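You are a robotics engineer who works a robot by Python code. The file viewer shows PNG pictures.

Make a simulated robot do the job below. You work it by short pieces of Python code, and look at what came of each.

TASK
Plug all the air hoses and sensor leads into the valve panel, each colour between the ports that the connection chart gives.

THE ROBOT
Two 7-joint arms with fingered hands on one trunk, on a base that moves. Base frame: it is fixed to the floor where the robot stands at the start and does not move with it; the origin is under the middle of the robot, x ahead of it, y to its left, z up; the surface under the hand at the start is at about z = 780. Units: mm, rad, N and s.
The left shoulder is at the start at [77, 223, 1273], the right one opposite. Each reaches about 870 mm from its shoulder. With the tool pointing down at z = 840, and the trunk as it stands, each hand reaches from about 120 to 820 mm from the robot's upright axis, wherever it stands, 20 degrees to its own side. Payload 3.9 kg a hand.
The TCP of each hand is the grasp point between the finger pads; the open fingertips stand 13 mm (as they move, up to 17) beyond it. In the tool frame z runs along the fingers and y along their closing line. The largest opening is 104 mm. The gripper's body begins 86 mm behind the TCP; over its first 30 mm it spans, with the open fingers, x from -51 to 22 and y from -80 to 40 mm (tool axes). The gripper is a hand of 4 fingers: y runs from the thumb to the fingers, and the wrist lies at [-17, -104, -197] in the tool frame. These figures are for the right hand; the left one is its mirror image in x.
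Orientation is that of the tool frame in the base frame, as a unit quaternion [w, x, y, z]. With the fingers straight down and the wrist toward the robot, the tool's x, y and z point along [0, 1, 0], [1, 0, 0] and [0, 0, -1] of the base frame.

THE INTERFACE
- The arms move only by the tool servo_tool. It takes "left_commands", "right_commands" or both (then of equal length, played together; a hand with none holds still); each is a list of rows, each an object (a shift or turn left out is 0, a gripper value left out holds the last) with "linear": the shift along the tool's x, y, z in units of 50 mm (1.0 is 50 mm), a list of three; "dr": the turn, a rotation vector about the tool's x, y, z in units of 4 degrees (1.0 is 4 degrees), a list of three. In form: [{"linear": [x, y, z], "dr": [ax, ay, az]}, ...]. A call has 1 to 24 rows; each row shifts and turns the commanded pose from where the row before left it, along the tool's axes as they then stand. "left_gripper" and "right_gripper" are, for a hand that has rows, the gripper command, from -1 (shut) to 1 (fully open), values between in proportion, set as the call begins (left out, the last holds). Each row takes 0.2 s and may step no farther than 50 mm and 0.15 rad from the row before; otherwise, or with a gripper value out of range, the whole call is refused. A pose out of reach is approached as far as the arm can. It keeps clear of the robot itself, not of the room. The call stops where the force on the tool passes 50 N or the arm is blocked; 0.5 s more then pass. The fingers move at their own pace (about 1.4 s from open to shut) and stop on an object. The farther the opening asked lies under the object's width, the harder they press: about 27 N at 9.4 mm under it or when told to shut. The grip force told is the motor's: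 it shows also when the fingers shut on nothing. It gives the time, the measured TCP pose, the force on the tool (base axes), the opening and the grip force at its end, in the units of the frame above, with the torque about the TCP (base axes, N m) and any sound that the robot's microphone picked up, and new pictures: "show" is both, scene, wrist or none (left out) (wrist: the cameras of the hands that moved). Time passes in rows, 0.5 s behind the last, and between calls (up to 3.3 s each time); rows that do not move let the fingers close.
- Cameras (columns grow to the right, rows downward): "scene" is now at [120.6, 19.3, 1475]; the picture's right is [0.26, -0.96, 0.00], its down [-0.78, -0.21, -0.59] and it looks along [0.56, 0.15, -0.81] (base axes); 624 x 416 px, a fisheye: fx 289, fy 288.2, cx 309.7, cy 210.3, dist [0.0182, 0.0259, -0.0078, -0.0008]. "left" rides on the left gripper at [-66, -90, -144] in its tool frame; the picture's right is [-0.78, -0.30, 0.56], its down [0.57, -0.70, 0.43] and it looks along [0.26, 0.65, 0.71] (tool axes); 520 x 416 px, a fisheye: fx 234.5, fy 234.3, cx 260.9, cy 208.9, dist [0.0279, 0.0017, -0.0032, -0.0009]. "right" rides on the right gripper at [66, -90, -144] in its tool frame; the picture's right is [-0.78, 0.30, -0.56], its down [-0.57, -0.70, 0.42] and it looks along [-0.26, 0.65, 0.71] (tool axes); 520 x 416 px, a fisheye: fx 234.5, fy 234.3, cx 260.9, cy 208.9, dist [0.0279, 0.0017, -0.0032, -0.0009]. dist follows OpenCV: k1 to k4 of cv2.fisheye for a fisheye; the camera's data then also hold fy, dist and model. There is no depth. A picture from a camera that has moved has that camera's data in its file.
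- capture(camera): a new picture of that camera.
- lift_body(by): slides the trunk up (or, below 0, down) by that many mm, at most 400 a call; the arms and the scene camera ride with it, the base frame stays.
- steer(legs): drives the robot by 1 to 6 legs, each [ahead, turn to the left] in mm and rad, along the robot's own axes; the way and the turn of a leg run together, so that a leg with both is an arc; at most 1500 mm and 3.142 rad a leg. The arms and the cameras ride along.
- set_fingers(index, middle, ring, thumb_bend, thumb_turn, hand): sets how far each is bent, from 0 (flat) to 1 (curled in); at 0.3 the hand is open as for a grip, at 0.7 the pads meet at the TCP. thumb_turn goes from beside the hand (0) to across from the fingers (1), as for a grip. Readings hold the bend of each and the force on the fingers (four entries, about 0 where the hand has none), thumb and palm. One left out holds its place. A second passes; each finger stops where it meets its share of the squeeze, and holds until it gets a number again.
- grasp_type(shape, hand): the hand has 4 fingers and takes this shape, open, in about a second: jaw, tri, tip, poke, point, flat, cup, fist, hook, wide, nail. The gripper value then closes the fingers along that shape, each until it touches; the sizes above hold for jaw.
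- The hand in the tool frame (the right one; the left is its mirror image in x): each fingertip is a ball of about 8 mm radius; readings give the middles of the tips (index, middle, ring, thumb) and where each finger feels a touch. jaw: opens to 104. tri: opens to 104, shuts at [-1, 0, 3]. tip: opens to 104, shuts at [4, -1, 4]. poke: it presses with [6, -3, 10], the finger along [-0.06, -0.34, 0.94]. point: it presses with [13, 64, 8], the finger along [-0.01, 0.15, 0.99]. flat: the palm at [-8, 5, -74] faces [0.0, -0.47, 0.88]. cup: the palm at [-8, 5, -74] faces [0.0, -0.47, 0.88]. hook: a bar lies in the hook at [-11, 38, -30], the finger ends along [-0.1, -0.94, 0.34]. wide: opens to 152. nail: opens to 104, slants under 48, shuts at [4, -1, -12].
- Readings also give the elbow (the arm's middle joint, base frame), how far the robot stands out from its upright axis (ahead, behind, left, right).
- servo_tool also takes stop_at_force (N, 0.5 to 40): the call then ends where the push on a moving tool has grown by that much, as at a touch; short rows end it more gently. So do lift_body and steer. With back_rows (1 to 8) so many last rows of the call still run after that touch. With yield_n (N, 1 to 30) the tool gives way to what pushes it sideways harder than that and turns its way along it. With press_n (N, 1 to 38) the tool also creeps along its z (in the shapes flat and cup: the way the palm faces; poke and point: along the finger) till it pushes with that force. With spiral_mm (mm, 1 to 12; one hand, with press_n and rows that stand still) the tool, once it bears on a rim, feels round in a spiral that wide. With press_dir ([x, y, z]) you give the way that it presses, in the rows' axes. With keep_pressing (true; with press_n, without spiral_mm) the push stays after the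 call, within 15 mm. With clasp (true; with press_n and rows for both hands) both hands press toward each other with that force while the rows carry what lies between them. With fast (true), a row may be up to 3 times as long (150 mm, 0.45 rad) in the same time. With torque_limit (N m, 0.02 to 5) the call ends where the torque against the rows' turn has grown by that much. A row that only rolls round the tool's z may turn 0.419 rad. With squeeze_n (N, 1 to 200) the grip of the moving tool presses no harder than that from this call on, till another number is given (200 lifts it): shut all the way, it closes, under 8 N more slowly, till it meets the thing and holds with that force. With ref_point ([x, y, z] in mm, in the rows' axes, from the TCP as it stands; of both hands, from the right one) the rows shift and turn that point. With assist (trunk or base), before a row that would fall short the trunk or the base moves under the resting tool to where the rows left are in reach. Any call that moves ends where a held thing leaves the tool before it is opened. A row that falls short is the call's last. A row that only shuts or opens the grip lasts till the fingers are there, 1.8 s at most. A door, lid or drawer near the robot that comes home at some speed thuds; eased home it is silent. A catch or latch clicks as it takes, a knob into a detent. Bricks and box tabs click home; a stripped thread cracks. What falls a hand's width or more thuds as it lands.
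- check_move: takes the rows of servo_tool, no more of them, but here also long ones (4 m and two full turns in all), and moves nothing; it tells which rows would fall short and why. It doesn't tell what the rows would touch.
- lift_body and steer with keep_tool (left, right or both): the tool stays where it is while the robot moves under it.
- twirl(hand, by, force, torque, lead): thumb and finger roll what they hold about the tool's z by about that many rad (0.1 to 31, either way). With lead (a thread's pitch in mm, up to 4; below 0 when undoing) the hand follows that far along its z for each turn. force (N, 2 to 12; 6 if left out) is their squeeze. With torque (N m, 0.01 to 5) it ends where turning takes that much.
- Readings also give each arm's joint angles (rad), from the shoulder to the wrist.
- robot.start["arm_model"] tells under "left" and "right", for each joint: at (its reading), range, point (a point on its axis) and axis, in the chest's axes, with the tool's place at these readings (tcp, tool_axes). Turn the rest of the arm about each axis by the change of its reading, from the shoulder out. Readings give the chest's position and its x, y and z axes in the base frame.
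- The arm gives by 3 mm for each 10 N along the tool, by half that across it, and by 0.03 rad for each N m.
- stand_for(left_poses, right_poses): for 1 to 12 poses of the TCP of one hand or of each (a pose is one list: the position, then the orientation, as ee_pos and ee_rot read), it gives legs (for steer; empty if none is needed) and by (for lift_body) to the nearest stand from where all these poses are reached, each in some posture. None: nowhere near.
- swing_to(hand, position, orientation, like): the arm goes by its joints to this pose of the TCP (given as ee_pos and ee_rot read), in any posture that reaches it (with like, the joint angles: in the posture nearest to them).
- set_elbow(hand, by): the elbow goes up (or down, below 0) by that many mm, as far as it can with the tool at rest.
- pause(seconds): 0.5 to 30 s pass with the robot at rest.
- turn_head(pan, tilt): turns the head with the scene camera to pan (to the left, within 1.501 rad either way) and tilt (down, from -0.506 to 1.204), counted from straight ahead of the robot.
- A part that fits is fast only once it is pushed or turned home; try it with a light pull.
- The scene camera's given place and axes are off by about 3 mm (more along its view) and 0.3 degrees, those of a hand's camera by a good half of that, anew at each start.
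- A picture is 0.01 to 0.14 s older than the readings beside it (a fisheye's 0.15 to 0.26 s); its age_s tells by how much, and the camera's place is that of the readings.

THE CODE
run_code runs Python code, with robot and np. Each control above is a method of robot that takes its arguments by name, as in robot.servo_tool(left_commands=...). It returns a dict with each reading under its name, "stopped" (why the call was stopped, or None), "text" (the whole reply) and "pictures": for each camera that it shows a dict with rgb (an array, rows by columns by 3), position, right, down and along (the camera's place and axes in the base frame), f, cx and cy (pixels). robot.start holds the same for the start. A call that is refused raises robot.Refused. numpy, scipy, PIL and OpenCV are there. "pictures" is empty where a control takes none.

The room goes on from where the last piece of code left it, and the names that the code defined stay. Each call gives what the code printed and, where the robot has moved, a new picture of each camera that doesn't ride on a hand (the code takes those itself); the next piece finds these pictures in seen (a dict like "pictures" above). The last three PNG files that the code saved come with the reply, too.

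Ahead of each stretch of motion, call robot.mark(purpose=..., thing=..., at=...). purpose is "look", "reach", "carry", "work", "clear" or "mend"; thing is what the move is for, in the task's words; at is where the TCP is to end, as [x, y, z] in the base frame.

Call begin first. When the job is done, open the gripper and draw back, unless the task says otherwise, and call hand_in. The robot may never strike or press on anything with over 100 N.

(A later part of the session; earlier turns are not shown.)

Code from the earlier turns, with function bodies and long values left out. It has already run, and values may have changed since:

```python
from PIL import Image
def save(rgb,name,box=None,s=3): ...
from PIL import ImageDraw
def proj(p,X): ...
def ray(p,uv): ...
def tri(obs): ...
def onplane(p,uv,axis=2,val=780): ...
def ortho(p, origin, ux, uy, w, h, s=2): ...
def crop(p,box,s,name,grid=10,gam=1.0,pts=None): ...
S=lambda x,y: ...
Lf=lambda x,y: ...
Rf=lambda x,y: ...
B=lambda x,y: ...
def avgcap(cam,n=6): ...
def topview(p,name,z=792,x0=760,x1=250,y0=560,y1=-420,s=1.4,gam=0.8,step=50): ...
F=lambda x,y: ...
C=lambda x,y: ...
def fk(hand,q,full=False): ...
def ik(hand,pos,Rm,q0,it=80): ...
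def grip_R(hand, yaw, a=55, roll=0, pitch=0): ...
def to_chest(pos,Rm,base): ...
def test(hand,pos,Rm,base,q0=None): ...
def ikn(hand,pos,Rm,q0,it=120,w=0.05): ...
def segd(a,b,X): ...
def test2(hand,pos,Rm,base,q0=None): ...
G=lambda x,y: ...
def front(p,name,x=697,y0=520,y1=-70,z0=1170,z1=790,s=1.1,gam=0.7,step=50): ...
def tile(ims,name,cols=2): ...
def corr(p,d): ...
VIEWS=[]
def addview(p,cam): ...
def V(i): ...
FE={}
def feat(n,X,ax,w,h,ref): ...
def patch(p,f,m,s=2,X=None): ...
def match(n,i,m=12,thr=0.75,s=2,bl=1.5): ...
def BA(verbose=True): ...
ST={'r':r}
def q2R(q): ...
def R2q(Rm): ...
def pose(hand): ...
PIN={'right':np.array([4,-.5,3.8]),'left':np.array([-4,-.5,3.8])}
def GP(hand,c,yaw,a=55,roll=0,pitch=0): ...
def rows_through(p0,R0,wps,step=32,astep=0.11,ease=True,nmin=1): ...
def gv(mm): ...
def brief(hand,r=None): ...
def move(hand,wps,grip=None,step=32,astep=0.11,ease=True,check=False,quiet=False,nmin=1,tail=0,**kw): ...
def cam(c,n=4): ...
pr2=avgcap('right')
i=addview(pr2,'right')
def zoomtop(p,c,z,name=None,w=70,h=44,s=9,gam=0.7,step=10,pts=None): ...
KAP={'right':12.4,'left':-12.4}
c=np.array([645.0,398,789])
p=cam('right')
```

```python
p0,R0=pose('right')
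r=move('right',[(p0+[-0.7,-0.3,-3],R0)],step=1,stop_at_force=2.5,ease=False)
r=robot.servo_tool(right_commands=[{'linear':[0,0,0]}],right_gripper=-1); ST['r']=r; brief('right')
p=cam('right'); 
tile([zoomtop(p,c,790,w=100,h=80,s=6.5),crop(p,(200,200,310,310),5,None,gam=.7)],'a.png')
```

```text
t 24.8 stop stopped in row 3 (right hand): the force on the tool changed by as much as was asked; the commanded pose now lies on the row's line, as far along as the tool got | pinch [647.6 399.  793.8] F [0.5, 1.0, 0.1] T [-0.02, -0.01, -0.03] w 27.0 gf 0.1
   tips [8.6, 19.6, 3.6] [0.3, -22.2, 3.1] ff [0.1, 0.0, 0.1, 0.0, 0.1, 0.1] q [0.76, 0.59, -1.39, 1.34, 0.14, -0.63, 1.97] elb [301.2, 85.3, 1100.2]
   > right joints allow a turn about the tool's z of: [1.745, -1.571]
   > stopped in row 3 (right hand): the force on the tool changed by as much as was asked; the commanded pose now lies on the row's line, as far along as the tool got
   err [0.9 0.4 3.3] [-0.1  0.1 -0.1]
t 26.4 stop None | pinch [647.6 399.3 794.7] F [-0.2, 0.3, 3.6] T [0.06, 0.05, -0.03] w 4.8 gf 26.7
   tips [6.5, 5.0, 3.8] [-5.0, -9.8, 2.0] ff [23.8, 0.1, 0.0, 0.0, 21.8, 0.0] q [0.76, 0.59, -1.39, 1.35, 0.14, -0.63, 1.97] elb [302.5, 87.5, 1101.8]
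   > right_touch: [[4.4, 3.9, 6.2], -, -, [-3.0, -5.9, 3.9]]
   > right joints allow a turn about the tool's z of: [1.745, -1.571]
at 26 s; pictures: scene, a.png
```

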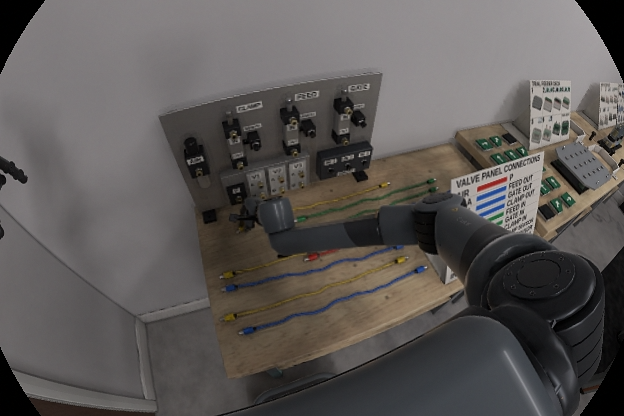

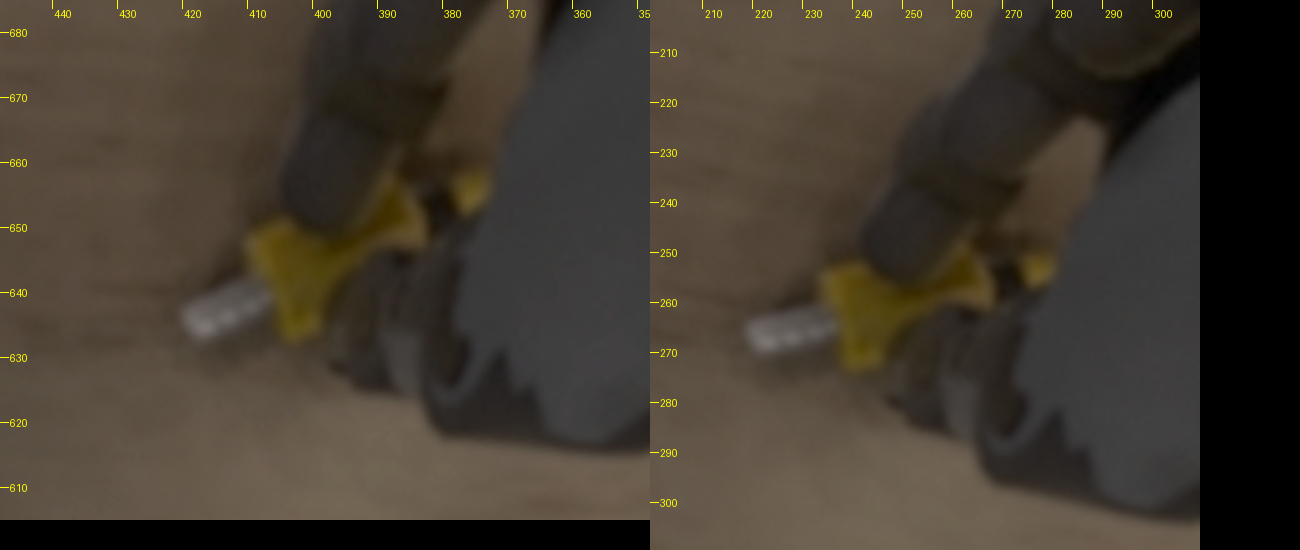

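```python
p0,R0=pose('right'); ft=np.array(r['right_fingertips'])
tips=[p0+R0@ft[0],p0+R0@ft[3]]; print(np.round(tips,1)); print([ (p0+R0@np.array(t)).round(1) for t in r['right_touch'] if t is not None and len(t)==3] if 'right_touch' in r else None)
pL=cam('left',6); pS=cam('scene',6)
tile([crop(pL,(435,150,480,195),14,None,gam=.6,pts=tips),crop(p,(210,225,290,295),8,None,gam=.6,pts=tips),crop(pS,(225,205,270,245),14,None,gam=.6,pts=tips)],'a.png')
print(r['text'])
```

```text
[[653.5 400.  795.1]
 [636.7 392.2 791.9]]
[array([652.3, 399.4, 792.1]), array([641.1, 393.9, 791. ])]
time: 26.4
left_ee_pos: [508.1, 777.8, 1232.3]
left_ee_rot: [0.0, 0.707, 0.707, -0.001]
left_force: [-1.2, 1.1, -1.2]
left_mean force: [-0.07, -0.05, 0.35]
left_ft_torque: [-0.02, 0.02, 0.01]
left_grip_width: 98.2
left_grip_force: 0.1
left_shape: tip
left_bend: [0.32, 0.93, 0.95, 0.3, 0.98]
left_finger forces: [0.0, 0.1, 0.0, 0.0, 0.1, 0.0]
left_fingertips: [[-12.3, 58.0, 3.2], [10.5, -3.2, -45.9], [29.6, -6.9, -54.1], [-0.4, -60.2, 1.2]]
left_joint angles: [0.346, 1.101, 0.3, 2.251, 1.148, -1.833, 0.571]
left_elbow: [187.0, 898.7, 1170.3]
right_ee_pos: [647.1, 393.7, 795.8]
right_ee_rot: [-0.142, 0.758, 0.614, 0.17]
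right_force: [-0.2, 0.3, 3.6]
right_mean force: [-0.01, 0.13, 1.67]
right_ft_torque: [0.06, 0.05, -0.03]
right_grip_width: 4.8
right_grip_force: 26.7
right_shape: tip
right_bend: [0.71, 0.97, 0.99, 0.66, 1.0]
right_finger forces: [23.8, 0.1, 0.0, 0.0, 21.8, 0.0]
right_fingertips: [[6.5, 5.0, 3.8], [-11.2, -3.0, -52.6], [-30.0, -6.7, -59.3], [-5.0, -9.8, 2.0]]
right_touch: [[4.4, 3.9, 6.2], -, -, [-3.0, -5.9, 3.9]]
right_joint angles: [0.761, 0.593, -1.386, 1.346, 0.136, -0.628, 1.967]
right_elbow: [302.5, 87.5, 1101.8]
right joints allow a turn about the tool's z of: [1.745, -1.571]
trunk travel left (down, up): [-725.0, 215.0]
robot x, y, heading: [19.9, 418.2, 0.001]
stands out: [664.0, 243.0, 558.0, 404.0]
chest position: [18.0, 420.6, 1272.2]
chest axes: [[1.0, 0.0002, 0.0004], [-0.0002, 1.0, -0.0002], [-0.0004, 0.0002, 1.0]]
head pan, tilt: [-0.379, 0.902]
at 26 s; pictures: a.png
```

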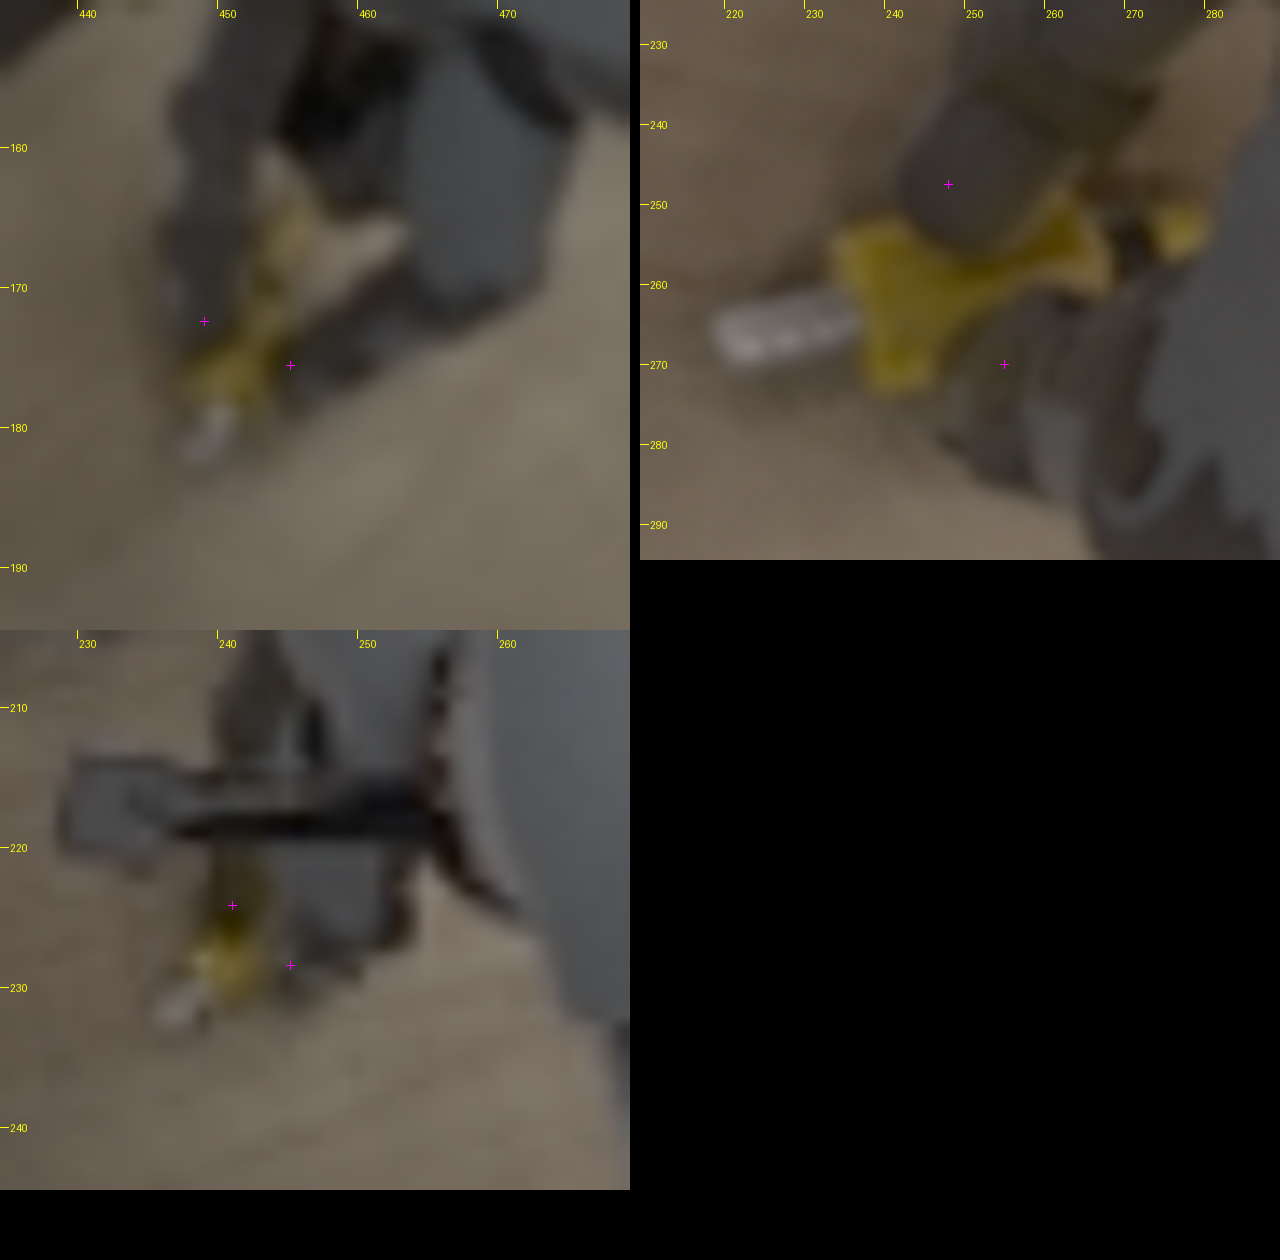

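```python
robot.mark(purpose='mend',thing='grip on the yellow plug',at=[647,394,796])
Z={'linear':[0,0,0],'dr':[0,0,0]}
r=robot.servo_tool(right_commands=[Z,Z],right_gripper=-1,squeeze_n=10); ST['r']=r; brief('right'); print(r['right_bend'])
p=cam('right'); 
tile([zoomtop(p,c,790,w=100,h=80,s=6.5),crop(p,(200,200,310,310),5,None,gam=.7)],'a.png')
```

```text
t 27.4 stop None | pinch [648.3 397.8 797.7] F [0.0, -0.6, 6.8] T [0.05, 0.02, 0.06] w 4.3 gf 4.2
   tips [7.0, 5.3, 3.8] [2.7, -9.3, 1.8] ff [7.4, 0.0, 0.1, 0.0, 8.2, 0.1] q [0.76, 0.6, -1.38, 1.35, 0.14, -0.63, 1.97] elb [302.6, 86.7, 1101.3]
   > right_touch: [[4.4, 2.8, 7.6], -, -, [2.5, -5.2, 6.0]]
   > right joints allow a turn about the tool's z of: [1.745, -1.571]
[0.71, 1.0, 1.0, 0.67, 1.0]
at 27 s; pictures: scene, a.png
```

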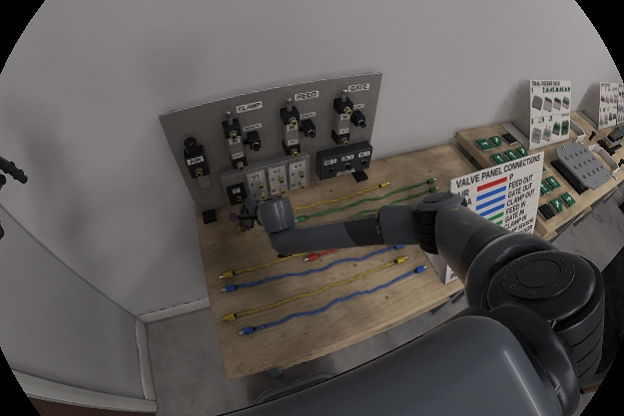

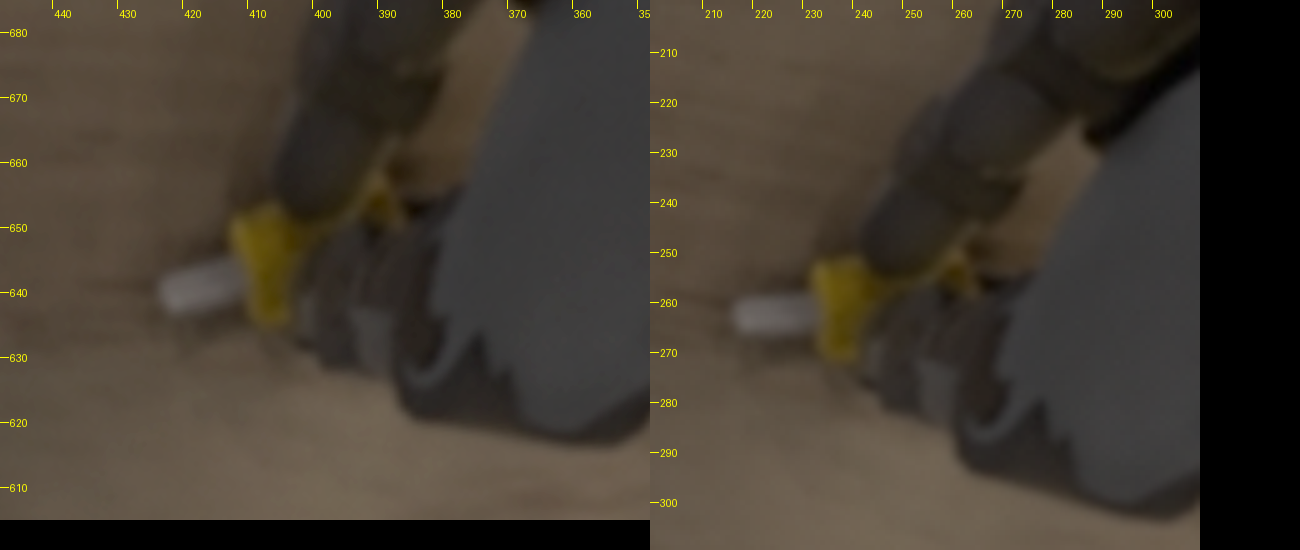

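```python
def sphere_pts(p,C,rad,n=24):
    d=C-p['position']; d/=np.linalg.norm(d); u=np.cross(d,[0.3,0.5,0.8]); u/=np.linalg.norm(u); v=np.cross(d,u)
    return [C+rad*(np.cos(t)*u+np.sin(t)*v) for t in np.linspace(0,2*np.pi,n,endpoint=False)]
def tipsW(hand,r=None):
    r=r or ST['r']; p0=np.array(r[hand+'_ee_pos']); R0=q2R(r[hand+'_ee_rot']); ft=np.array(r[hand+'_fingertips']); return p0+R0@ft[0],p0+R0@ft[3]
pL=cam('left',6); ti,tt=tipsW('left'); print(np.round(tipsW('right'),1))
pts=sphere_pts(pL,ti,8,10)+sphere_pts(pL,tt,8,10)+[ti,tt]
tile([crop(pL,(225,160,285,220),10,None,gam=.6,pts=pts),crop(pL,(260,295,320,355),10,None,gam=.6,pts=pts),crop(pL,(435,155,475,195),15,None,gam=.6,grid=5),crop(p,(210,235,270,295),10,None,gam=.6,grid=5)],'a.png')
# first close view: Y2L pin tip and body, with earlier left and scene views
tile([zoomtop(V(k),FE['Y2L']['X'],790,s=8) for k in (7,4,1,3,6,0)],'b.png')
```

```text
[[654.6 398.9 798.4]
 [639.4 397.3 798.4]]
at 27 s; pictures: a.png, b.png
```

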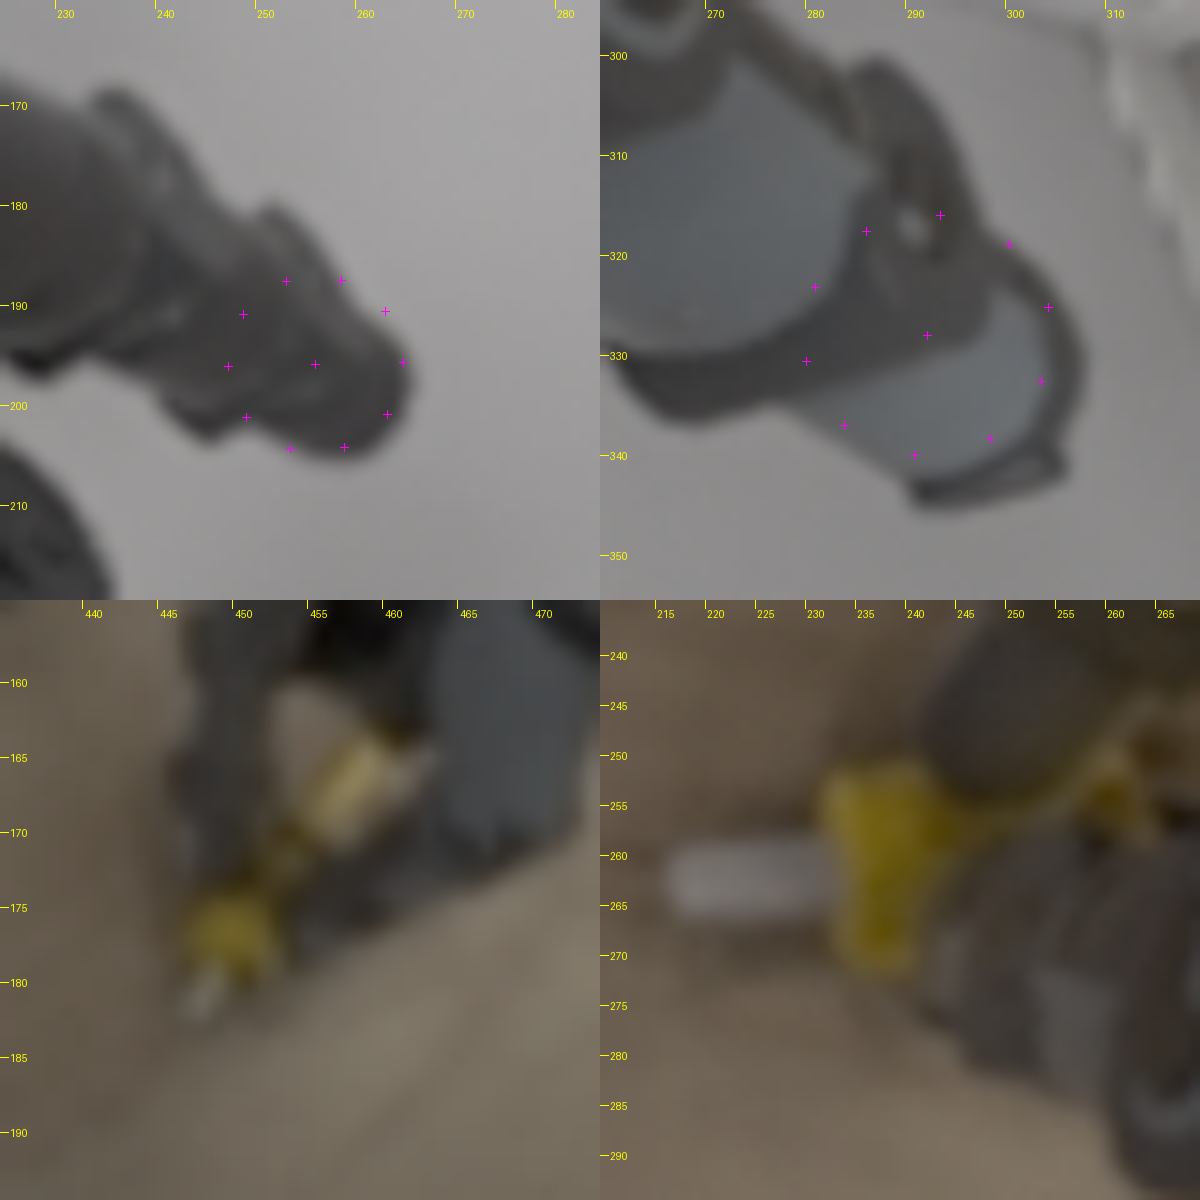

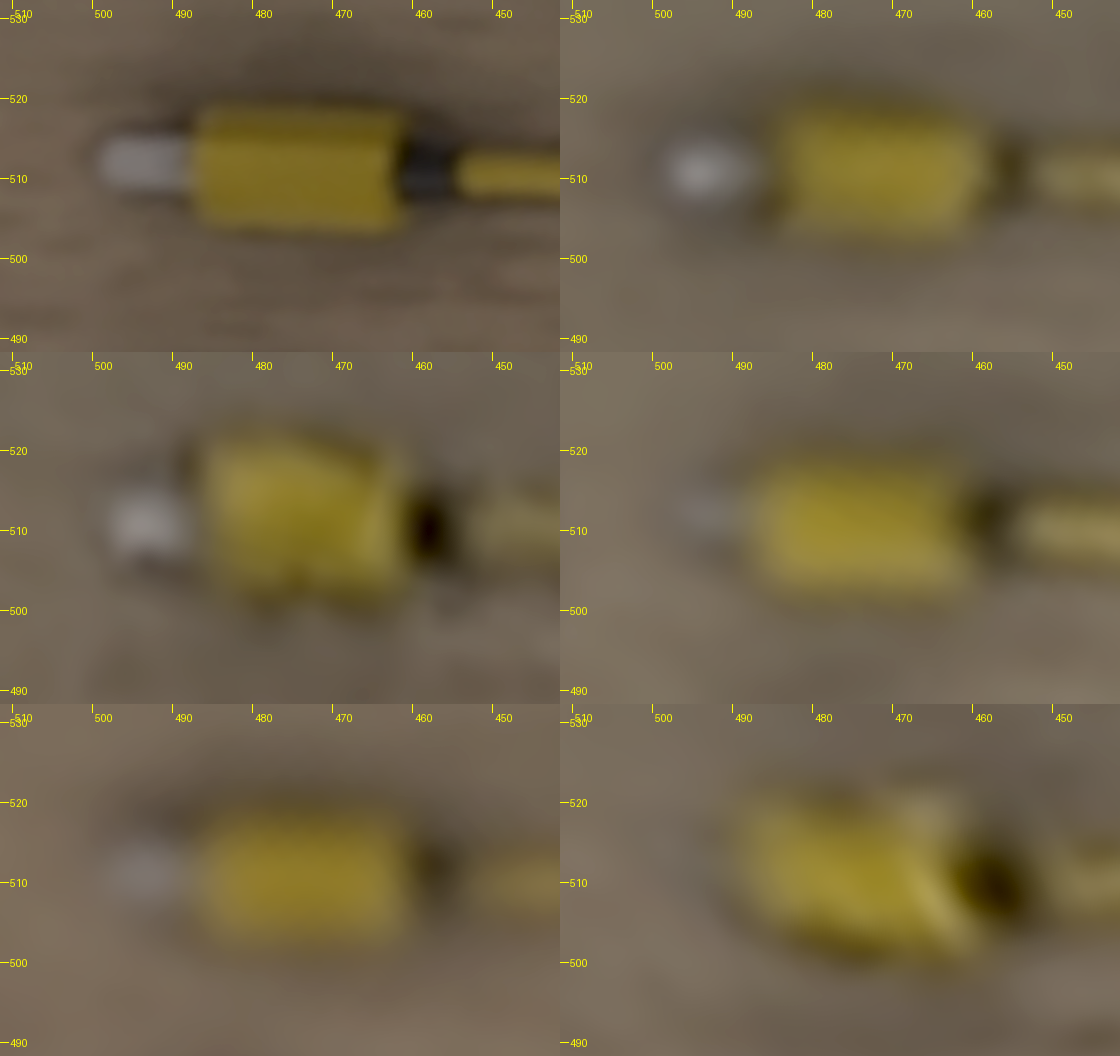

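```python
robot.mark(purpose='mend',thing='yellow plug, away from the fittings',at=[604,392,800])
p0,R0=pose('right')
r=move('right',[(p0+[-10,0,1],R0),(p0+[-42,-3,1.5],R0)],step=9)
p=cam('right'); im1=zoomtop(p,[605,395],790,w=100,h=80,s=6.5)
r=move('right',[GP('right',[602,396,825],90,65,0)],step=12,grip=40)
ST['r']=r=robot.grasp_type(shape='nail',hand='right'); brief('right')
p=cam('right')
tile([im1,zoomtop(p,[605,395],790,w=100,h=80,s=6.5)],'a.png')
```

```text
t 29.2 stop None | pinch [607.8 394.9 796.8] F [4.2, 0.3, 6.4] T [0.04, -0.07, 0.01] w 4.5 gf 8.4
   tips [6.7, 6.3, 4.0] [-0.1, -9.9, 1.8] ff [8.1, 0.0, 0.0, 0.0, 3.7, 0.0] q [0.67, 0.67, -1.36, 1.51, 0.04, -0.7, 2.0] elb [279.5, 59.5, 1094.2]
   > right_touch: [[2.2, 5.6, 10.3], -, -, [0.7, -5.0, 6.0]]
   > right joints allow a turn about the tool's z of: [2.269, -1.92]
   err [ 1.5  0.1 -2.4] [-0.  -0.3 -0.1]
t 30.8 stop None | pinch [601.7 396.3 820. ] F [-0.9, -0.4, -0.3] T [0.0, 0.0, 0.04] w 37.3 gf 0.0
   tips [9.0, 26.4, 5.4] [0.0, -28.8, 2.1] ff [0.1, 0.0, 0.0, 0.0, 0.0, 0.0] q [0.77, 0.73, -1.39, 1.62, 0.28, -0.78, 1.91] elb [294.3, 56.0, 1117.9]
   > right joints allow a turn about the tool's z of: [2.094, -2.094]
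   err [-0.3  0.3 -4.9] [-0.4  0.4 -0.2]
t 31.6 stop None | pinch [601.9 396.3 820. ] F [-0.6, -0.3, 0.0] T [-0.03, -0.01, -0.01] w 99.5 gf 0.0
   tips [11.9, 56.8, 3.3] [0.1, -58.8, 0.6] ff [0.0, 0.0, 0.0, 0.0, 0.0, 0.1] q [0.77, 0.73, -1.39, 1.62, 0.28, -0.78, 1.91] elb [294.3, 56.0, 1117.9]
at 32 s; pictures: scene, a.png
```

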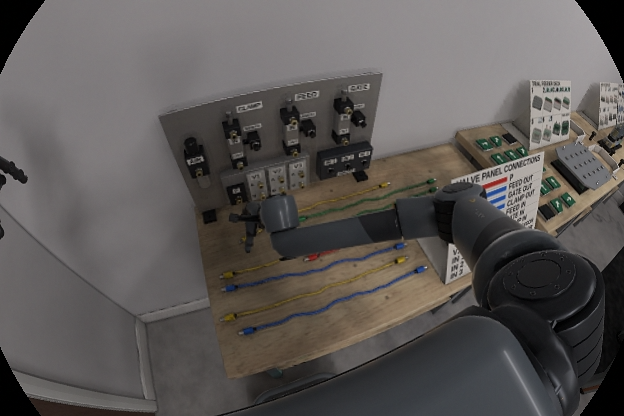

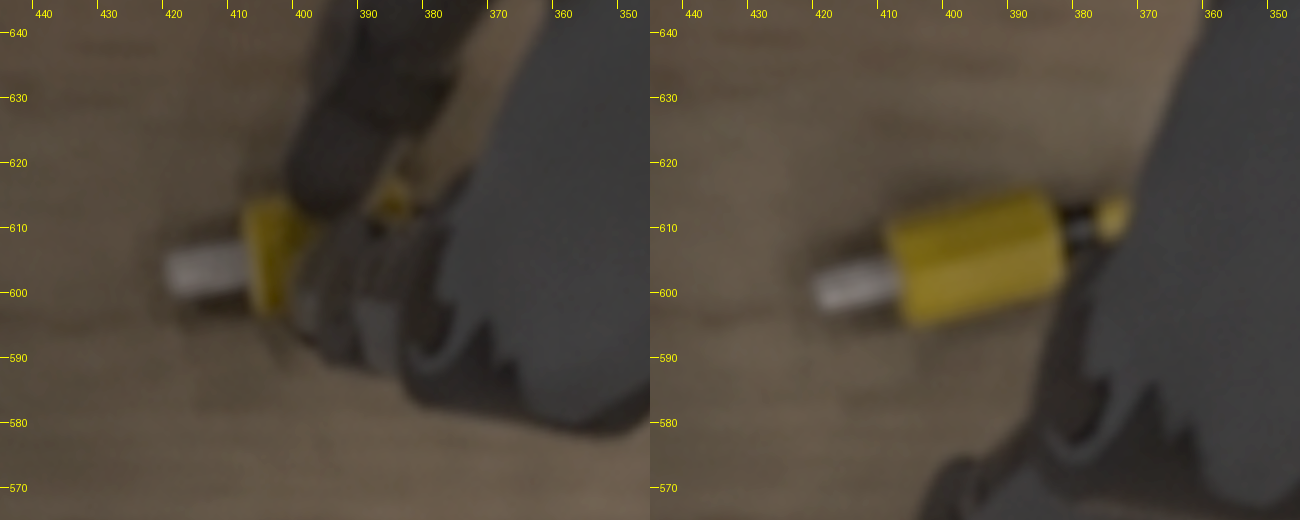

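```python
robot.mark(purpose='reach',thing='yellow sensor lead, left plug',at=[605,392,785])
r=move('right',[GP('right',[605,396,808],103,62,0)],step=4,astep=0.05,grip=26,nmin=6)
print(r['right_fingertips'],r['right_bend'],np.round(tipsW('right'),1))
p=cam('right'); pL=cam('left',6)
tile([crop(p,(200,190,320,310),5,None,gam=.6,pts=tipsW('right')),crop(pL,(440,145,500,205),10,None,gam=.6,pts=tipsW('right'))],'a.png')
```

```text
t 33.5 stop None | pinch [603.7 397.2 809. ] F [0.5, 0.3, -0.2] T [0.0, 0.0, 0.0] w 29.3 gf 3.5
   tips [9.4, 20.1, -11.6] [0.7, -24.0, -13.0] ff [0.1, 0.1, 0.1, 0.1, 0.1, 0.0] q [0.83, 0.75, -1.46, 1.53, 0.45, -0.49, 1.68] elb [302.5, 52.1, 1137.0]
   > right joints allow a turn about the tool's z of: [1.92, -1.571]
   err [-1.3  1.2  1. ] [ 0.   0.3 -0.2]
[[9.4, 20.1, -11.6], [-11.4, -4.0, -46.2], [-30.7, -6.8, -54.0], [0.7, -24.0, -13.0]] [0.71, 0.93, 0.95, 0.5, 1.0] [[626.1 395.3 822.2]
 [582.3 385.5 824.1]]
at 33 s; pictures: scene, a.png
```

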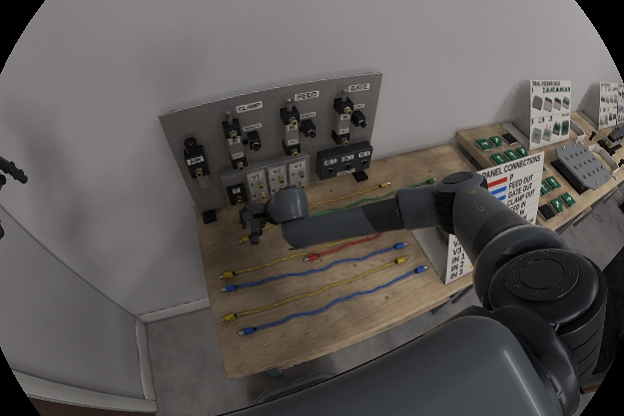

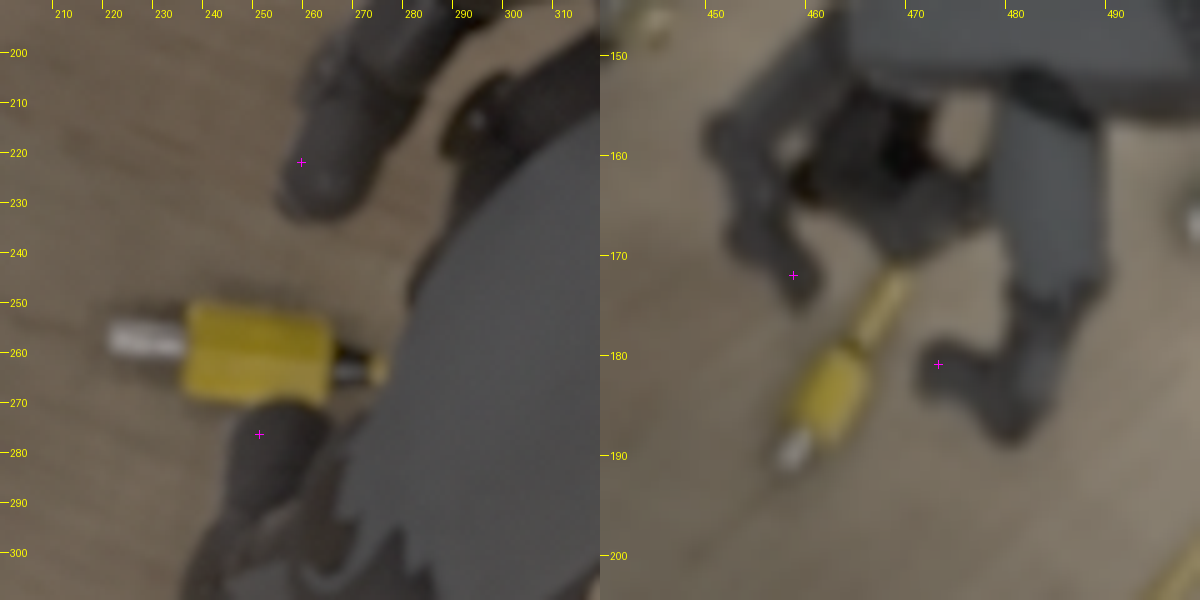

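```python
PIN['right']=np.array([5,-2,-12.3]); KAP['right']=12
c=np.array([605.5,395,790])
r=move('right',[GP('right',c+[0,0,8],103,68,-2)],step=8,astep=0.04)
print(np.round(tipsW('right'),1))
def down_t(hand,v=(0,0,-1)): return (pose(hand)[1].T@np.array(v,float)).tolist()
r=robot.servo_tool(right_commands=[Z]*4,press_n=3,press_dir=down_t('right')); ST['r']=r; brief('right')
print(np.round(tipsW('right'),1))
p=cam('right'); pL=cam('left',6)
tile([crop(p,(200,190,320,310),5,None,gam=.6,pts=tipsW('right')),crop(pL,(440,155,500,215),10,None,gam=.6,pts=tipsW('right'))],'a.png')
```

```text
t 35.0 stop None | pinch [605.7 395.5 798.2] F [-0.3, -0.4, -0.7] T [0.03, 0.05, -0.05] w 26.1 gf 0.1
   tips [9.4, 20.1, -11.6] [0.5, -22.1, -13.0] ff [0.1, 0.0, 0.1, 0.0, 0.0, 0.0] q [0.79, 0.68, -1.47, 1.45, 0.29, -0.54, 1.71] elb [306.9, 66.8, 1118.1]
   > right joints allow a turn about the tool's z of: [1.92, -1.396]
   err [0.2 0.5 0.2] [ 0.1 -0.1  0.1]
[[627.6 400.6 798.2]
 [585.7 390.3 798. ]]
t 36.3 stop None | pinch [606.6 395.  793.2] F [-0.3, -0.3, -0.5] T [-0.03, 0.0, 0.01] w 26.1 gf 0.1
   tips [9.4, 20.1, -11.6] [0.5, -22.1, -13.0] ff [0.0, 0.1, 0.0, 0.0, 0.0, 0.0] q [0.78, 0.66, -1.46, 1.43, 0.29, -0.52, 1.71] elb [304.0, 72.8, 1113.9]
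   > right joints allow a turn about the tool's z of: [1.92, -1.396]
[[628.6 400.  793.2]
 [586.6 389.9 793. ]]
at 36 s; pictures: scene, a.png
```

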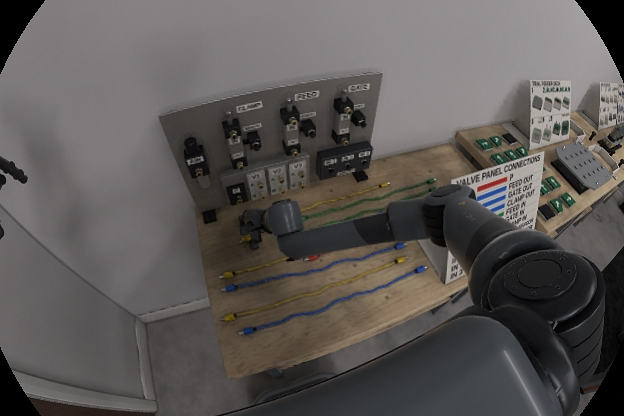

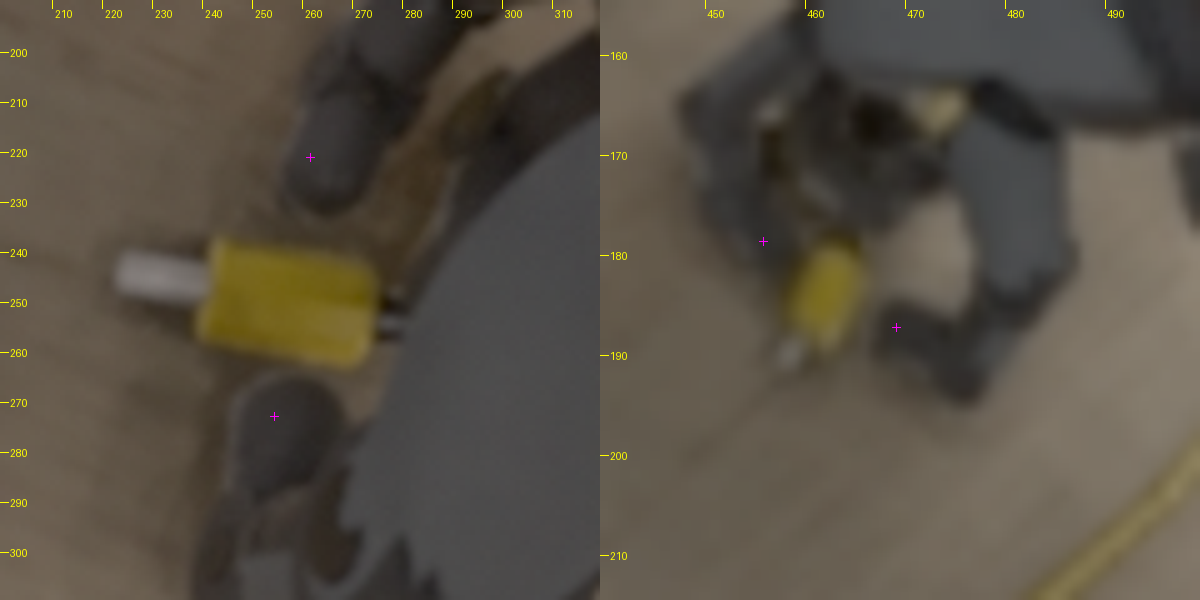

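```python
r=robot.servo_tool(right_commands=[Z]*6,press_n=3,press_dir=down_t('right')); ST['r']=r; brief('right')
print(np.round(tipsW('right'),1), r['right_mean force'])
```

```text
t 37.9 stop None | pinch [605.2 394.8 789.1] F [-1.3, -0.9, 4.0] T [-0.02, 0.01, 0.04] w 26.5 gf 0.0
   tips [9.4, 20.1, -11.6] [1.4, -20.1, -13.8] ff [0.1, 0.0, 0.1, 0.0, 3.4, 0.1] q [0.78, 0.65, -1.46, 1.41, 0.28, -0.52, 1.71] elb [303.0, 72.4, 1108.0]
   > right_touch: [-, -, -, [-4.8, -16.8, -6.3]]
   > right joints allow a turn about the tool's z of: [1.92, -1.396]
[[627.2 399.9 789. ]
 [587.3 390.3 789.9]] [-0.11, -0.28, 1.58]
at 38 s; pictures: scene
```

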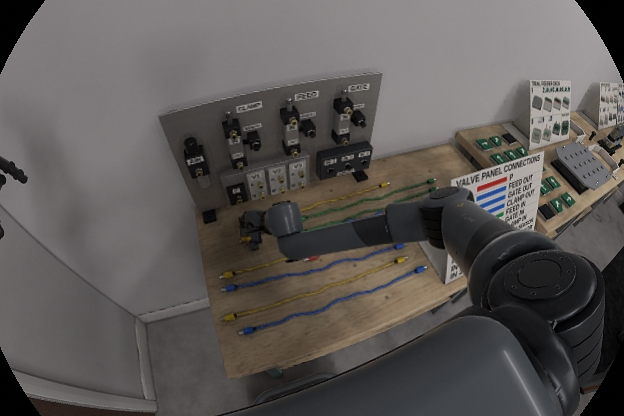

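```python
r=robot.servo_tool(right_commands=[Z]*3,right_gripper=-1,squeeze_n=6,press_n=3,press_dir=down_t('right')); ST['r']=r; brief('right')
print(np.round(tipsW('right'),1))
p=cam('right'); pL=cam('left',6)
tile([crop(p,(200,190,320,310),5,None,gam=.6,pts=tipsW('right')),crop(pL,(440,155,500,215),10,None,gam=.6,pts=tipsW('right'))],'a.png')
```

```text
t 39.8 stop None | pinch [605.1 395.1 788.8] F [0.1, 1.2, 3.1] T [-0.03, -0.02, -0.02] w 10.9 gf 6.1
   tips [8.4, 10.0, -11.7] [1.5, -16.1, -14.1] ff [5.0, 0.0, 0.1, 0.1, 8.1, 0.1] q [0.78, 0.65, -1.46, 1.41, 0.28, -0.52, 1.71] elb [301.3, 69.3, 1110.8]
   > right_touch: [[6.5, 4.2, -12.3], -, -, [-0.3, -9.3, -11.2]]
   > right joints allow a turn about the tool's z of: [1.92, -1.396]
[[617.  398.8 789. ]
 [591.1 390.7 789.7]]
at 40 s; pictures: scene, a.png
```

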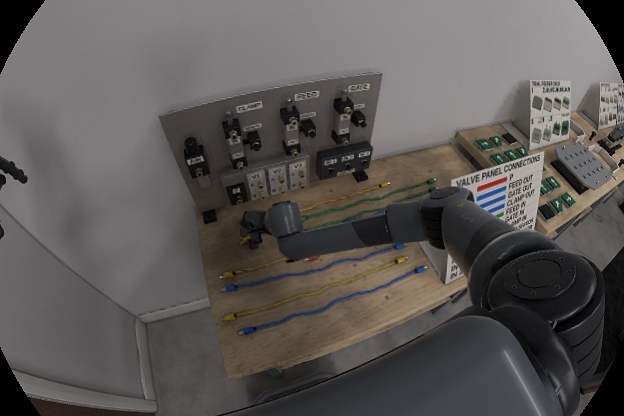

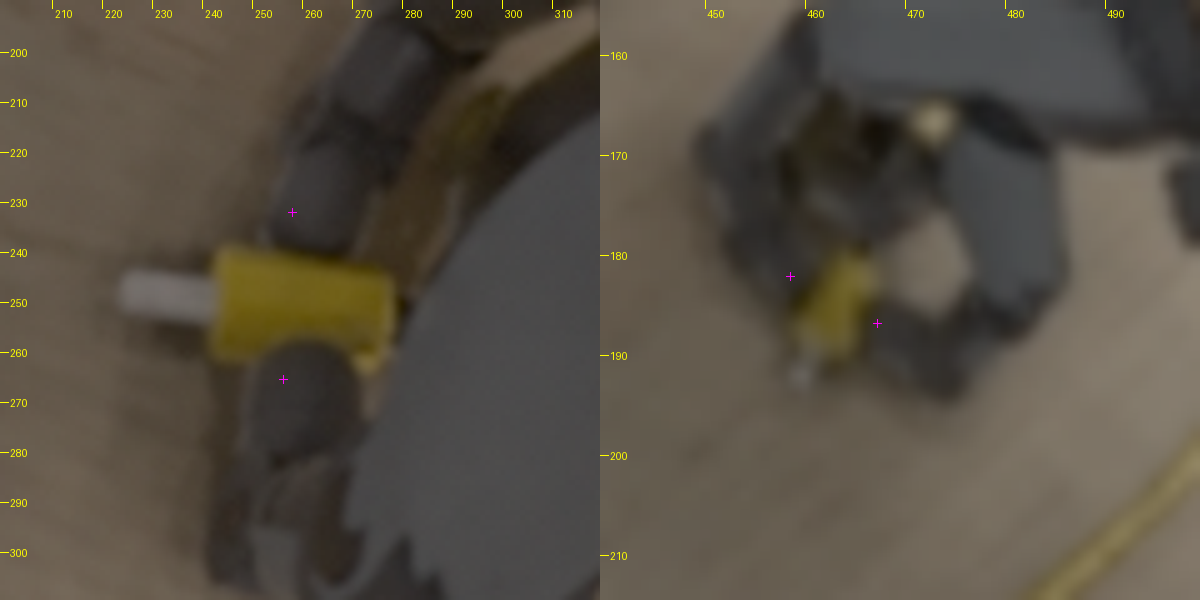

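```python
robot.mark(purpose='carry',thing='yellow sensor lead, left plug',at=[660,-8,868])
p0,R0=pose('right')
r=move('right',[(p0+[0,-8,45],R0)],step=9,squeeze_n=9)
print(np.round(tipsW('right'),1))
p=cam('right'); pL=cam('left',6)
tile([crop(p,(200,190,320,310),5,None,gam=.6,pts=tipsW('right')),crop(pL,(440,145,500,205),10,None,gam=.6,pts=tipsW('right'))],'a.png')
```

```text
t 41.9 stop None | pinch [605.1 386.  833.3] F [-0.9, 0.3, 0.4] T [0.0, 0.04, 0.0] w 8.6 gf 3.9
   tips [8.4, 10.0, -11.7] [0.1, -15.9, -12.9] ff [3.9, 0.0, 0.1, 0.0, 3.9, 0.0] q [0.82, 0.76, -1.44, 1.58, 0.35, -0.59, 1.68] elb [304.4, 48.2, 1135.2]
   > right_touch: [[6.0, 4.2, -12.0], -, -, [1.6, -9.4, -12.7]]
   > right joints allow a turn about the tool's z of: [2.094, -1.745]
   err [ 0.  -1.1 -0.5] [0. 0. 0.]
[[617.  389.7 833.5]
 [591.3 380.7 832.6]]
at 42 s; pictures: scene, a.png
```

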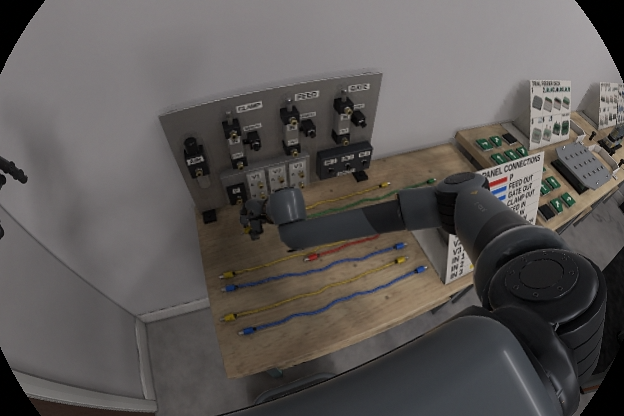

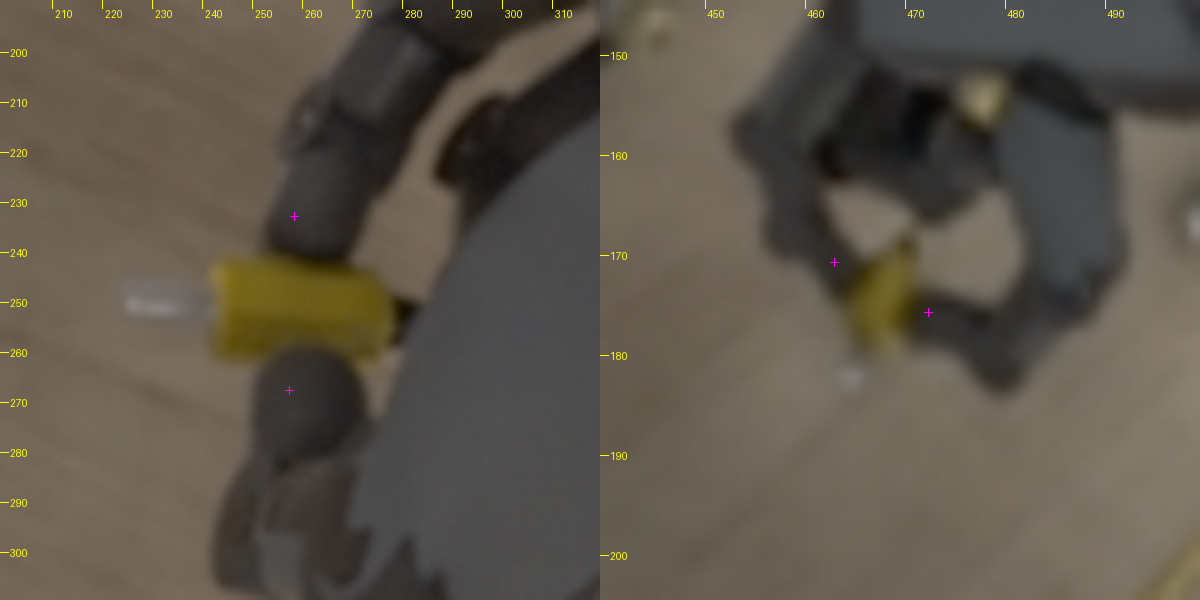

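```python
r=robot.servo_tool(right_commands=[Z]*3,right_gripper=-1,squeeze_n=15); ST['r']=r; brief('right')
p=cam('right'); pL=cam('left',6)
tile([crop(p,(200,190,320,310),5,None,gam=.6,pts=tipsW('right')),crop(pL,(440,145,500,205),10,None,gam=.6,pts=tipsW('right'))],'a.png')
```

```text
t 43.0 stop None | pinch [605.3 386.2 833.1] F [-0.8, -0.1, 0.4] T [0.01, 0.02, -0.04] w 8.1 gf 7.2
   tips [8.1, 8.5, -12.6] [-1.0, -16.3, -13.0] ff [6.3, 0.0, 0.0, 0.0, 6.3, 0.0] q [0.82, 0.76, -1.44, 1.58, 0.35, -0.59, 1.68] elb [305.8, 46.3, 1133.7]
   > right_touch: [[5.7, 3.8, -12.3], -, -, [2.1, -10.4, -12.4]]
   > right joints allow a turn about the tool's z of: [2.094, -1.745]
at 43 s; pictures: scene, a.png
```

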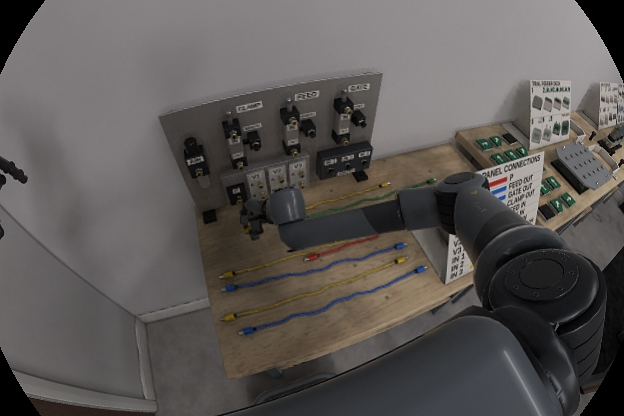

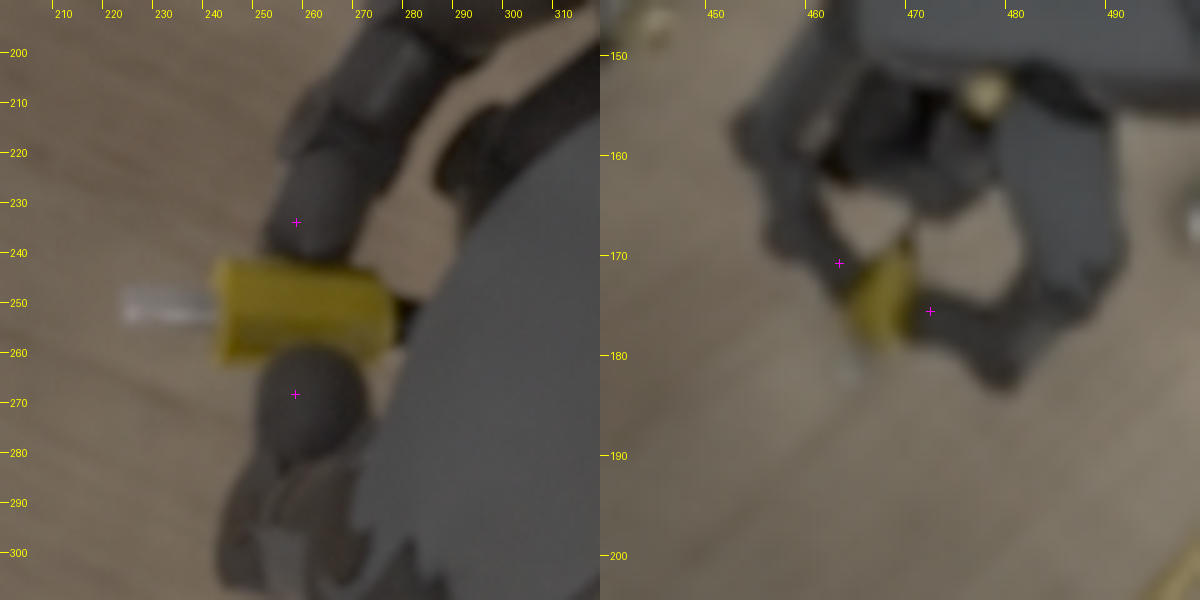

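```python
print(r['right_bend'])
r=robot.set_fingers(thumb_turn=0.9,hand='right'); ST['r']=r; brief('right'); print(r['right_bend'],r['right_shape'])
p=cam('right'); pL=cam('left',6)
tile([crop(p,(200,190,320,310),5,None,gam=.6,pts=tipsW('right')),crop(pL,(440,145,500,205),10,None,gam=.6,pts=tipsW('right'))],'a.png')
```

```text
[0.75, 1.0, 1.0, 0.5, 1.0]
t 44.0 stop None | pinch [605.3 386.1 833.1] F [1.0, 0.1, -0.9] T [0.03, -0.04, 0.01] w 11.9 gf 6.4
   tips [8.1, 8.5, -12.6] [10.0, -16.7, -13.3] ff [7.2, 0.1, 0.0, 0.0, 6.8, 0.1] q [0.82, 0.76, -1.44, 1.58, 0.35, -0.59, 1.68] elb [305.8, 46.3, 1133.7]
   > right_touch: [[8.8, 4.2, -10.3], -, -, [8.9, -11.8, -12.8]]
[0.75, 1.0, 1.0, 0.5, 0.94] fingers
at 44 s; pictures: scene, a.png
```

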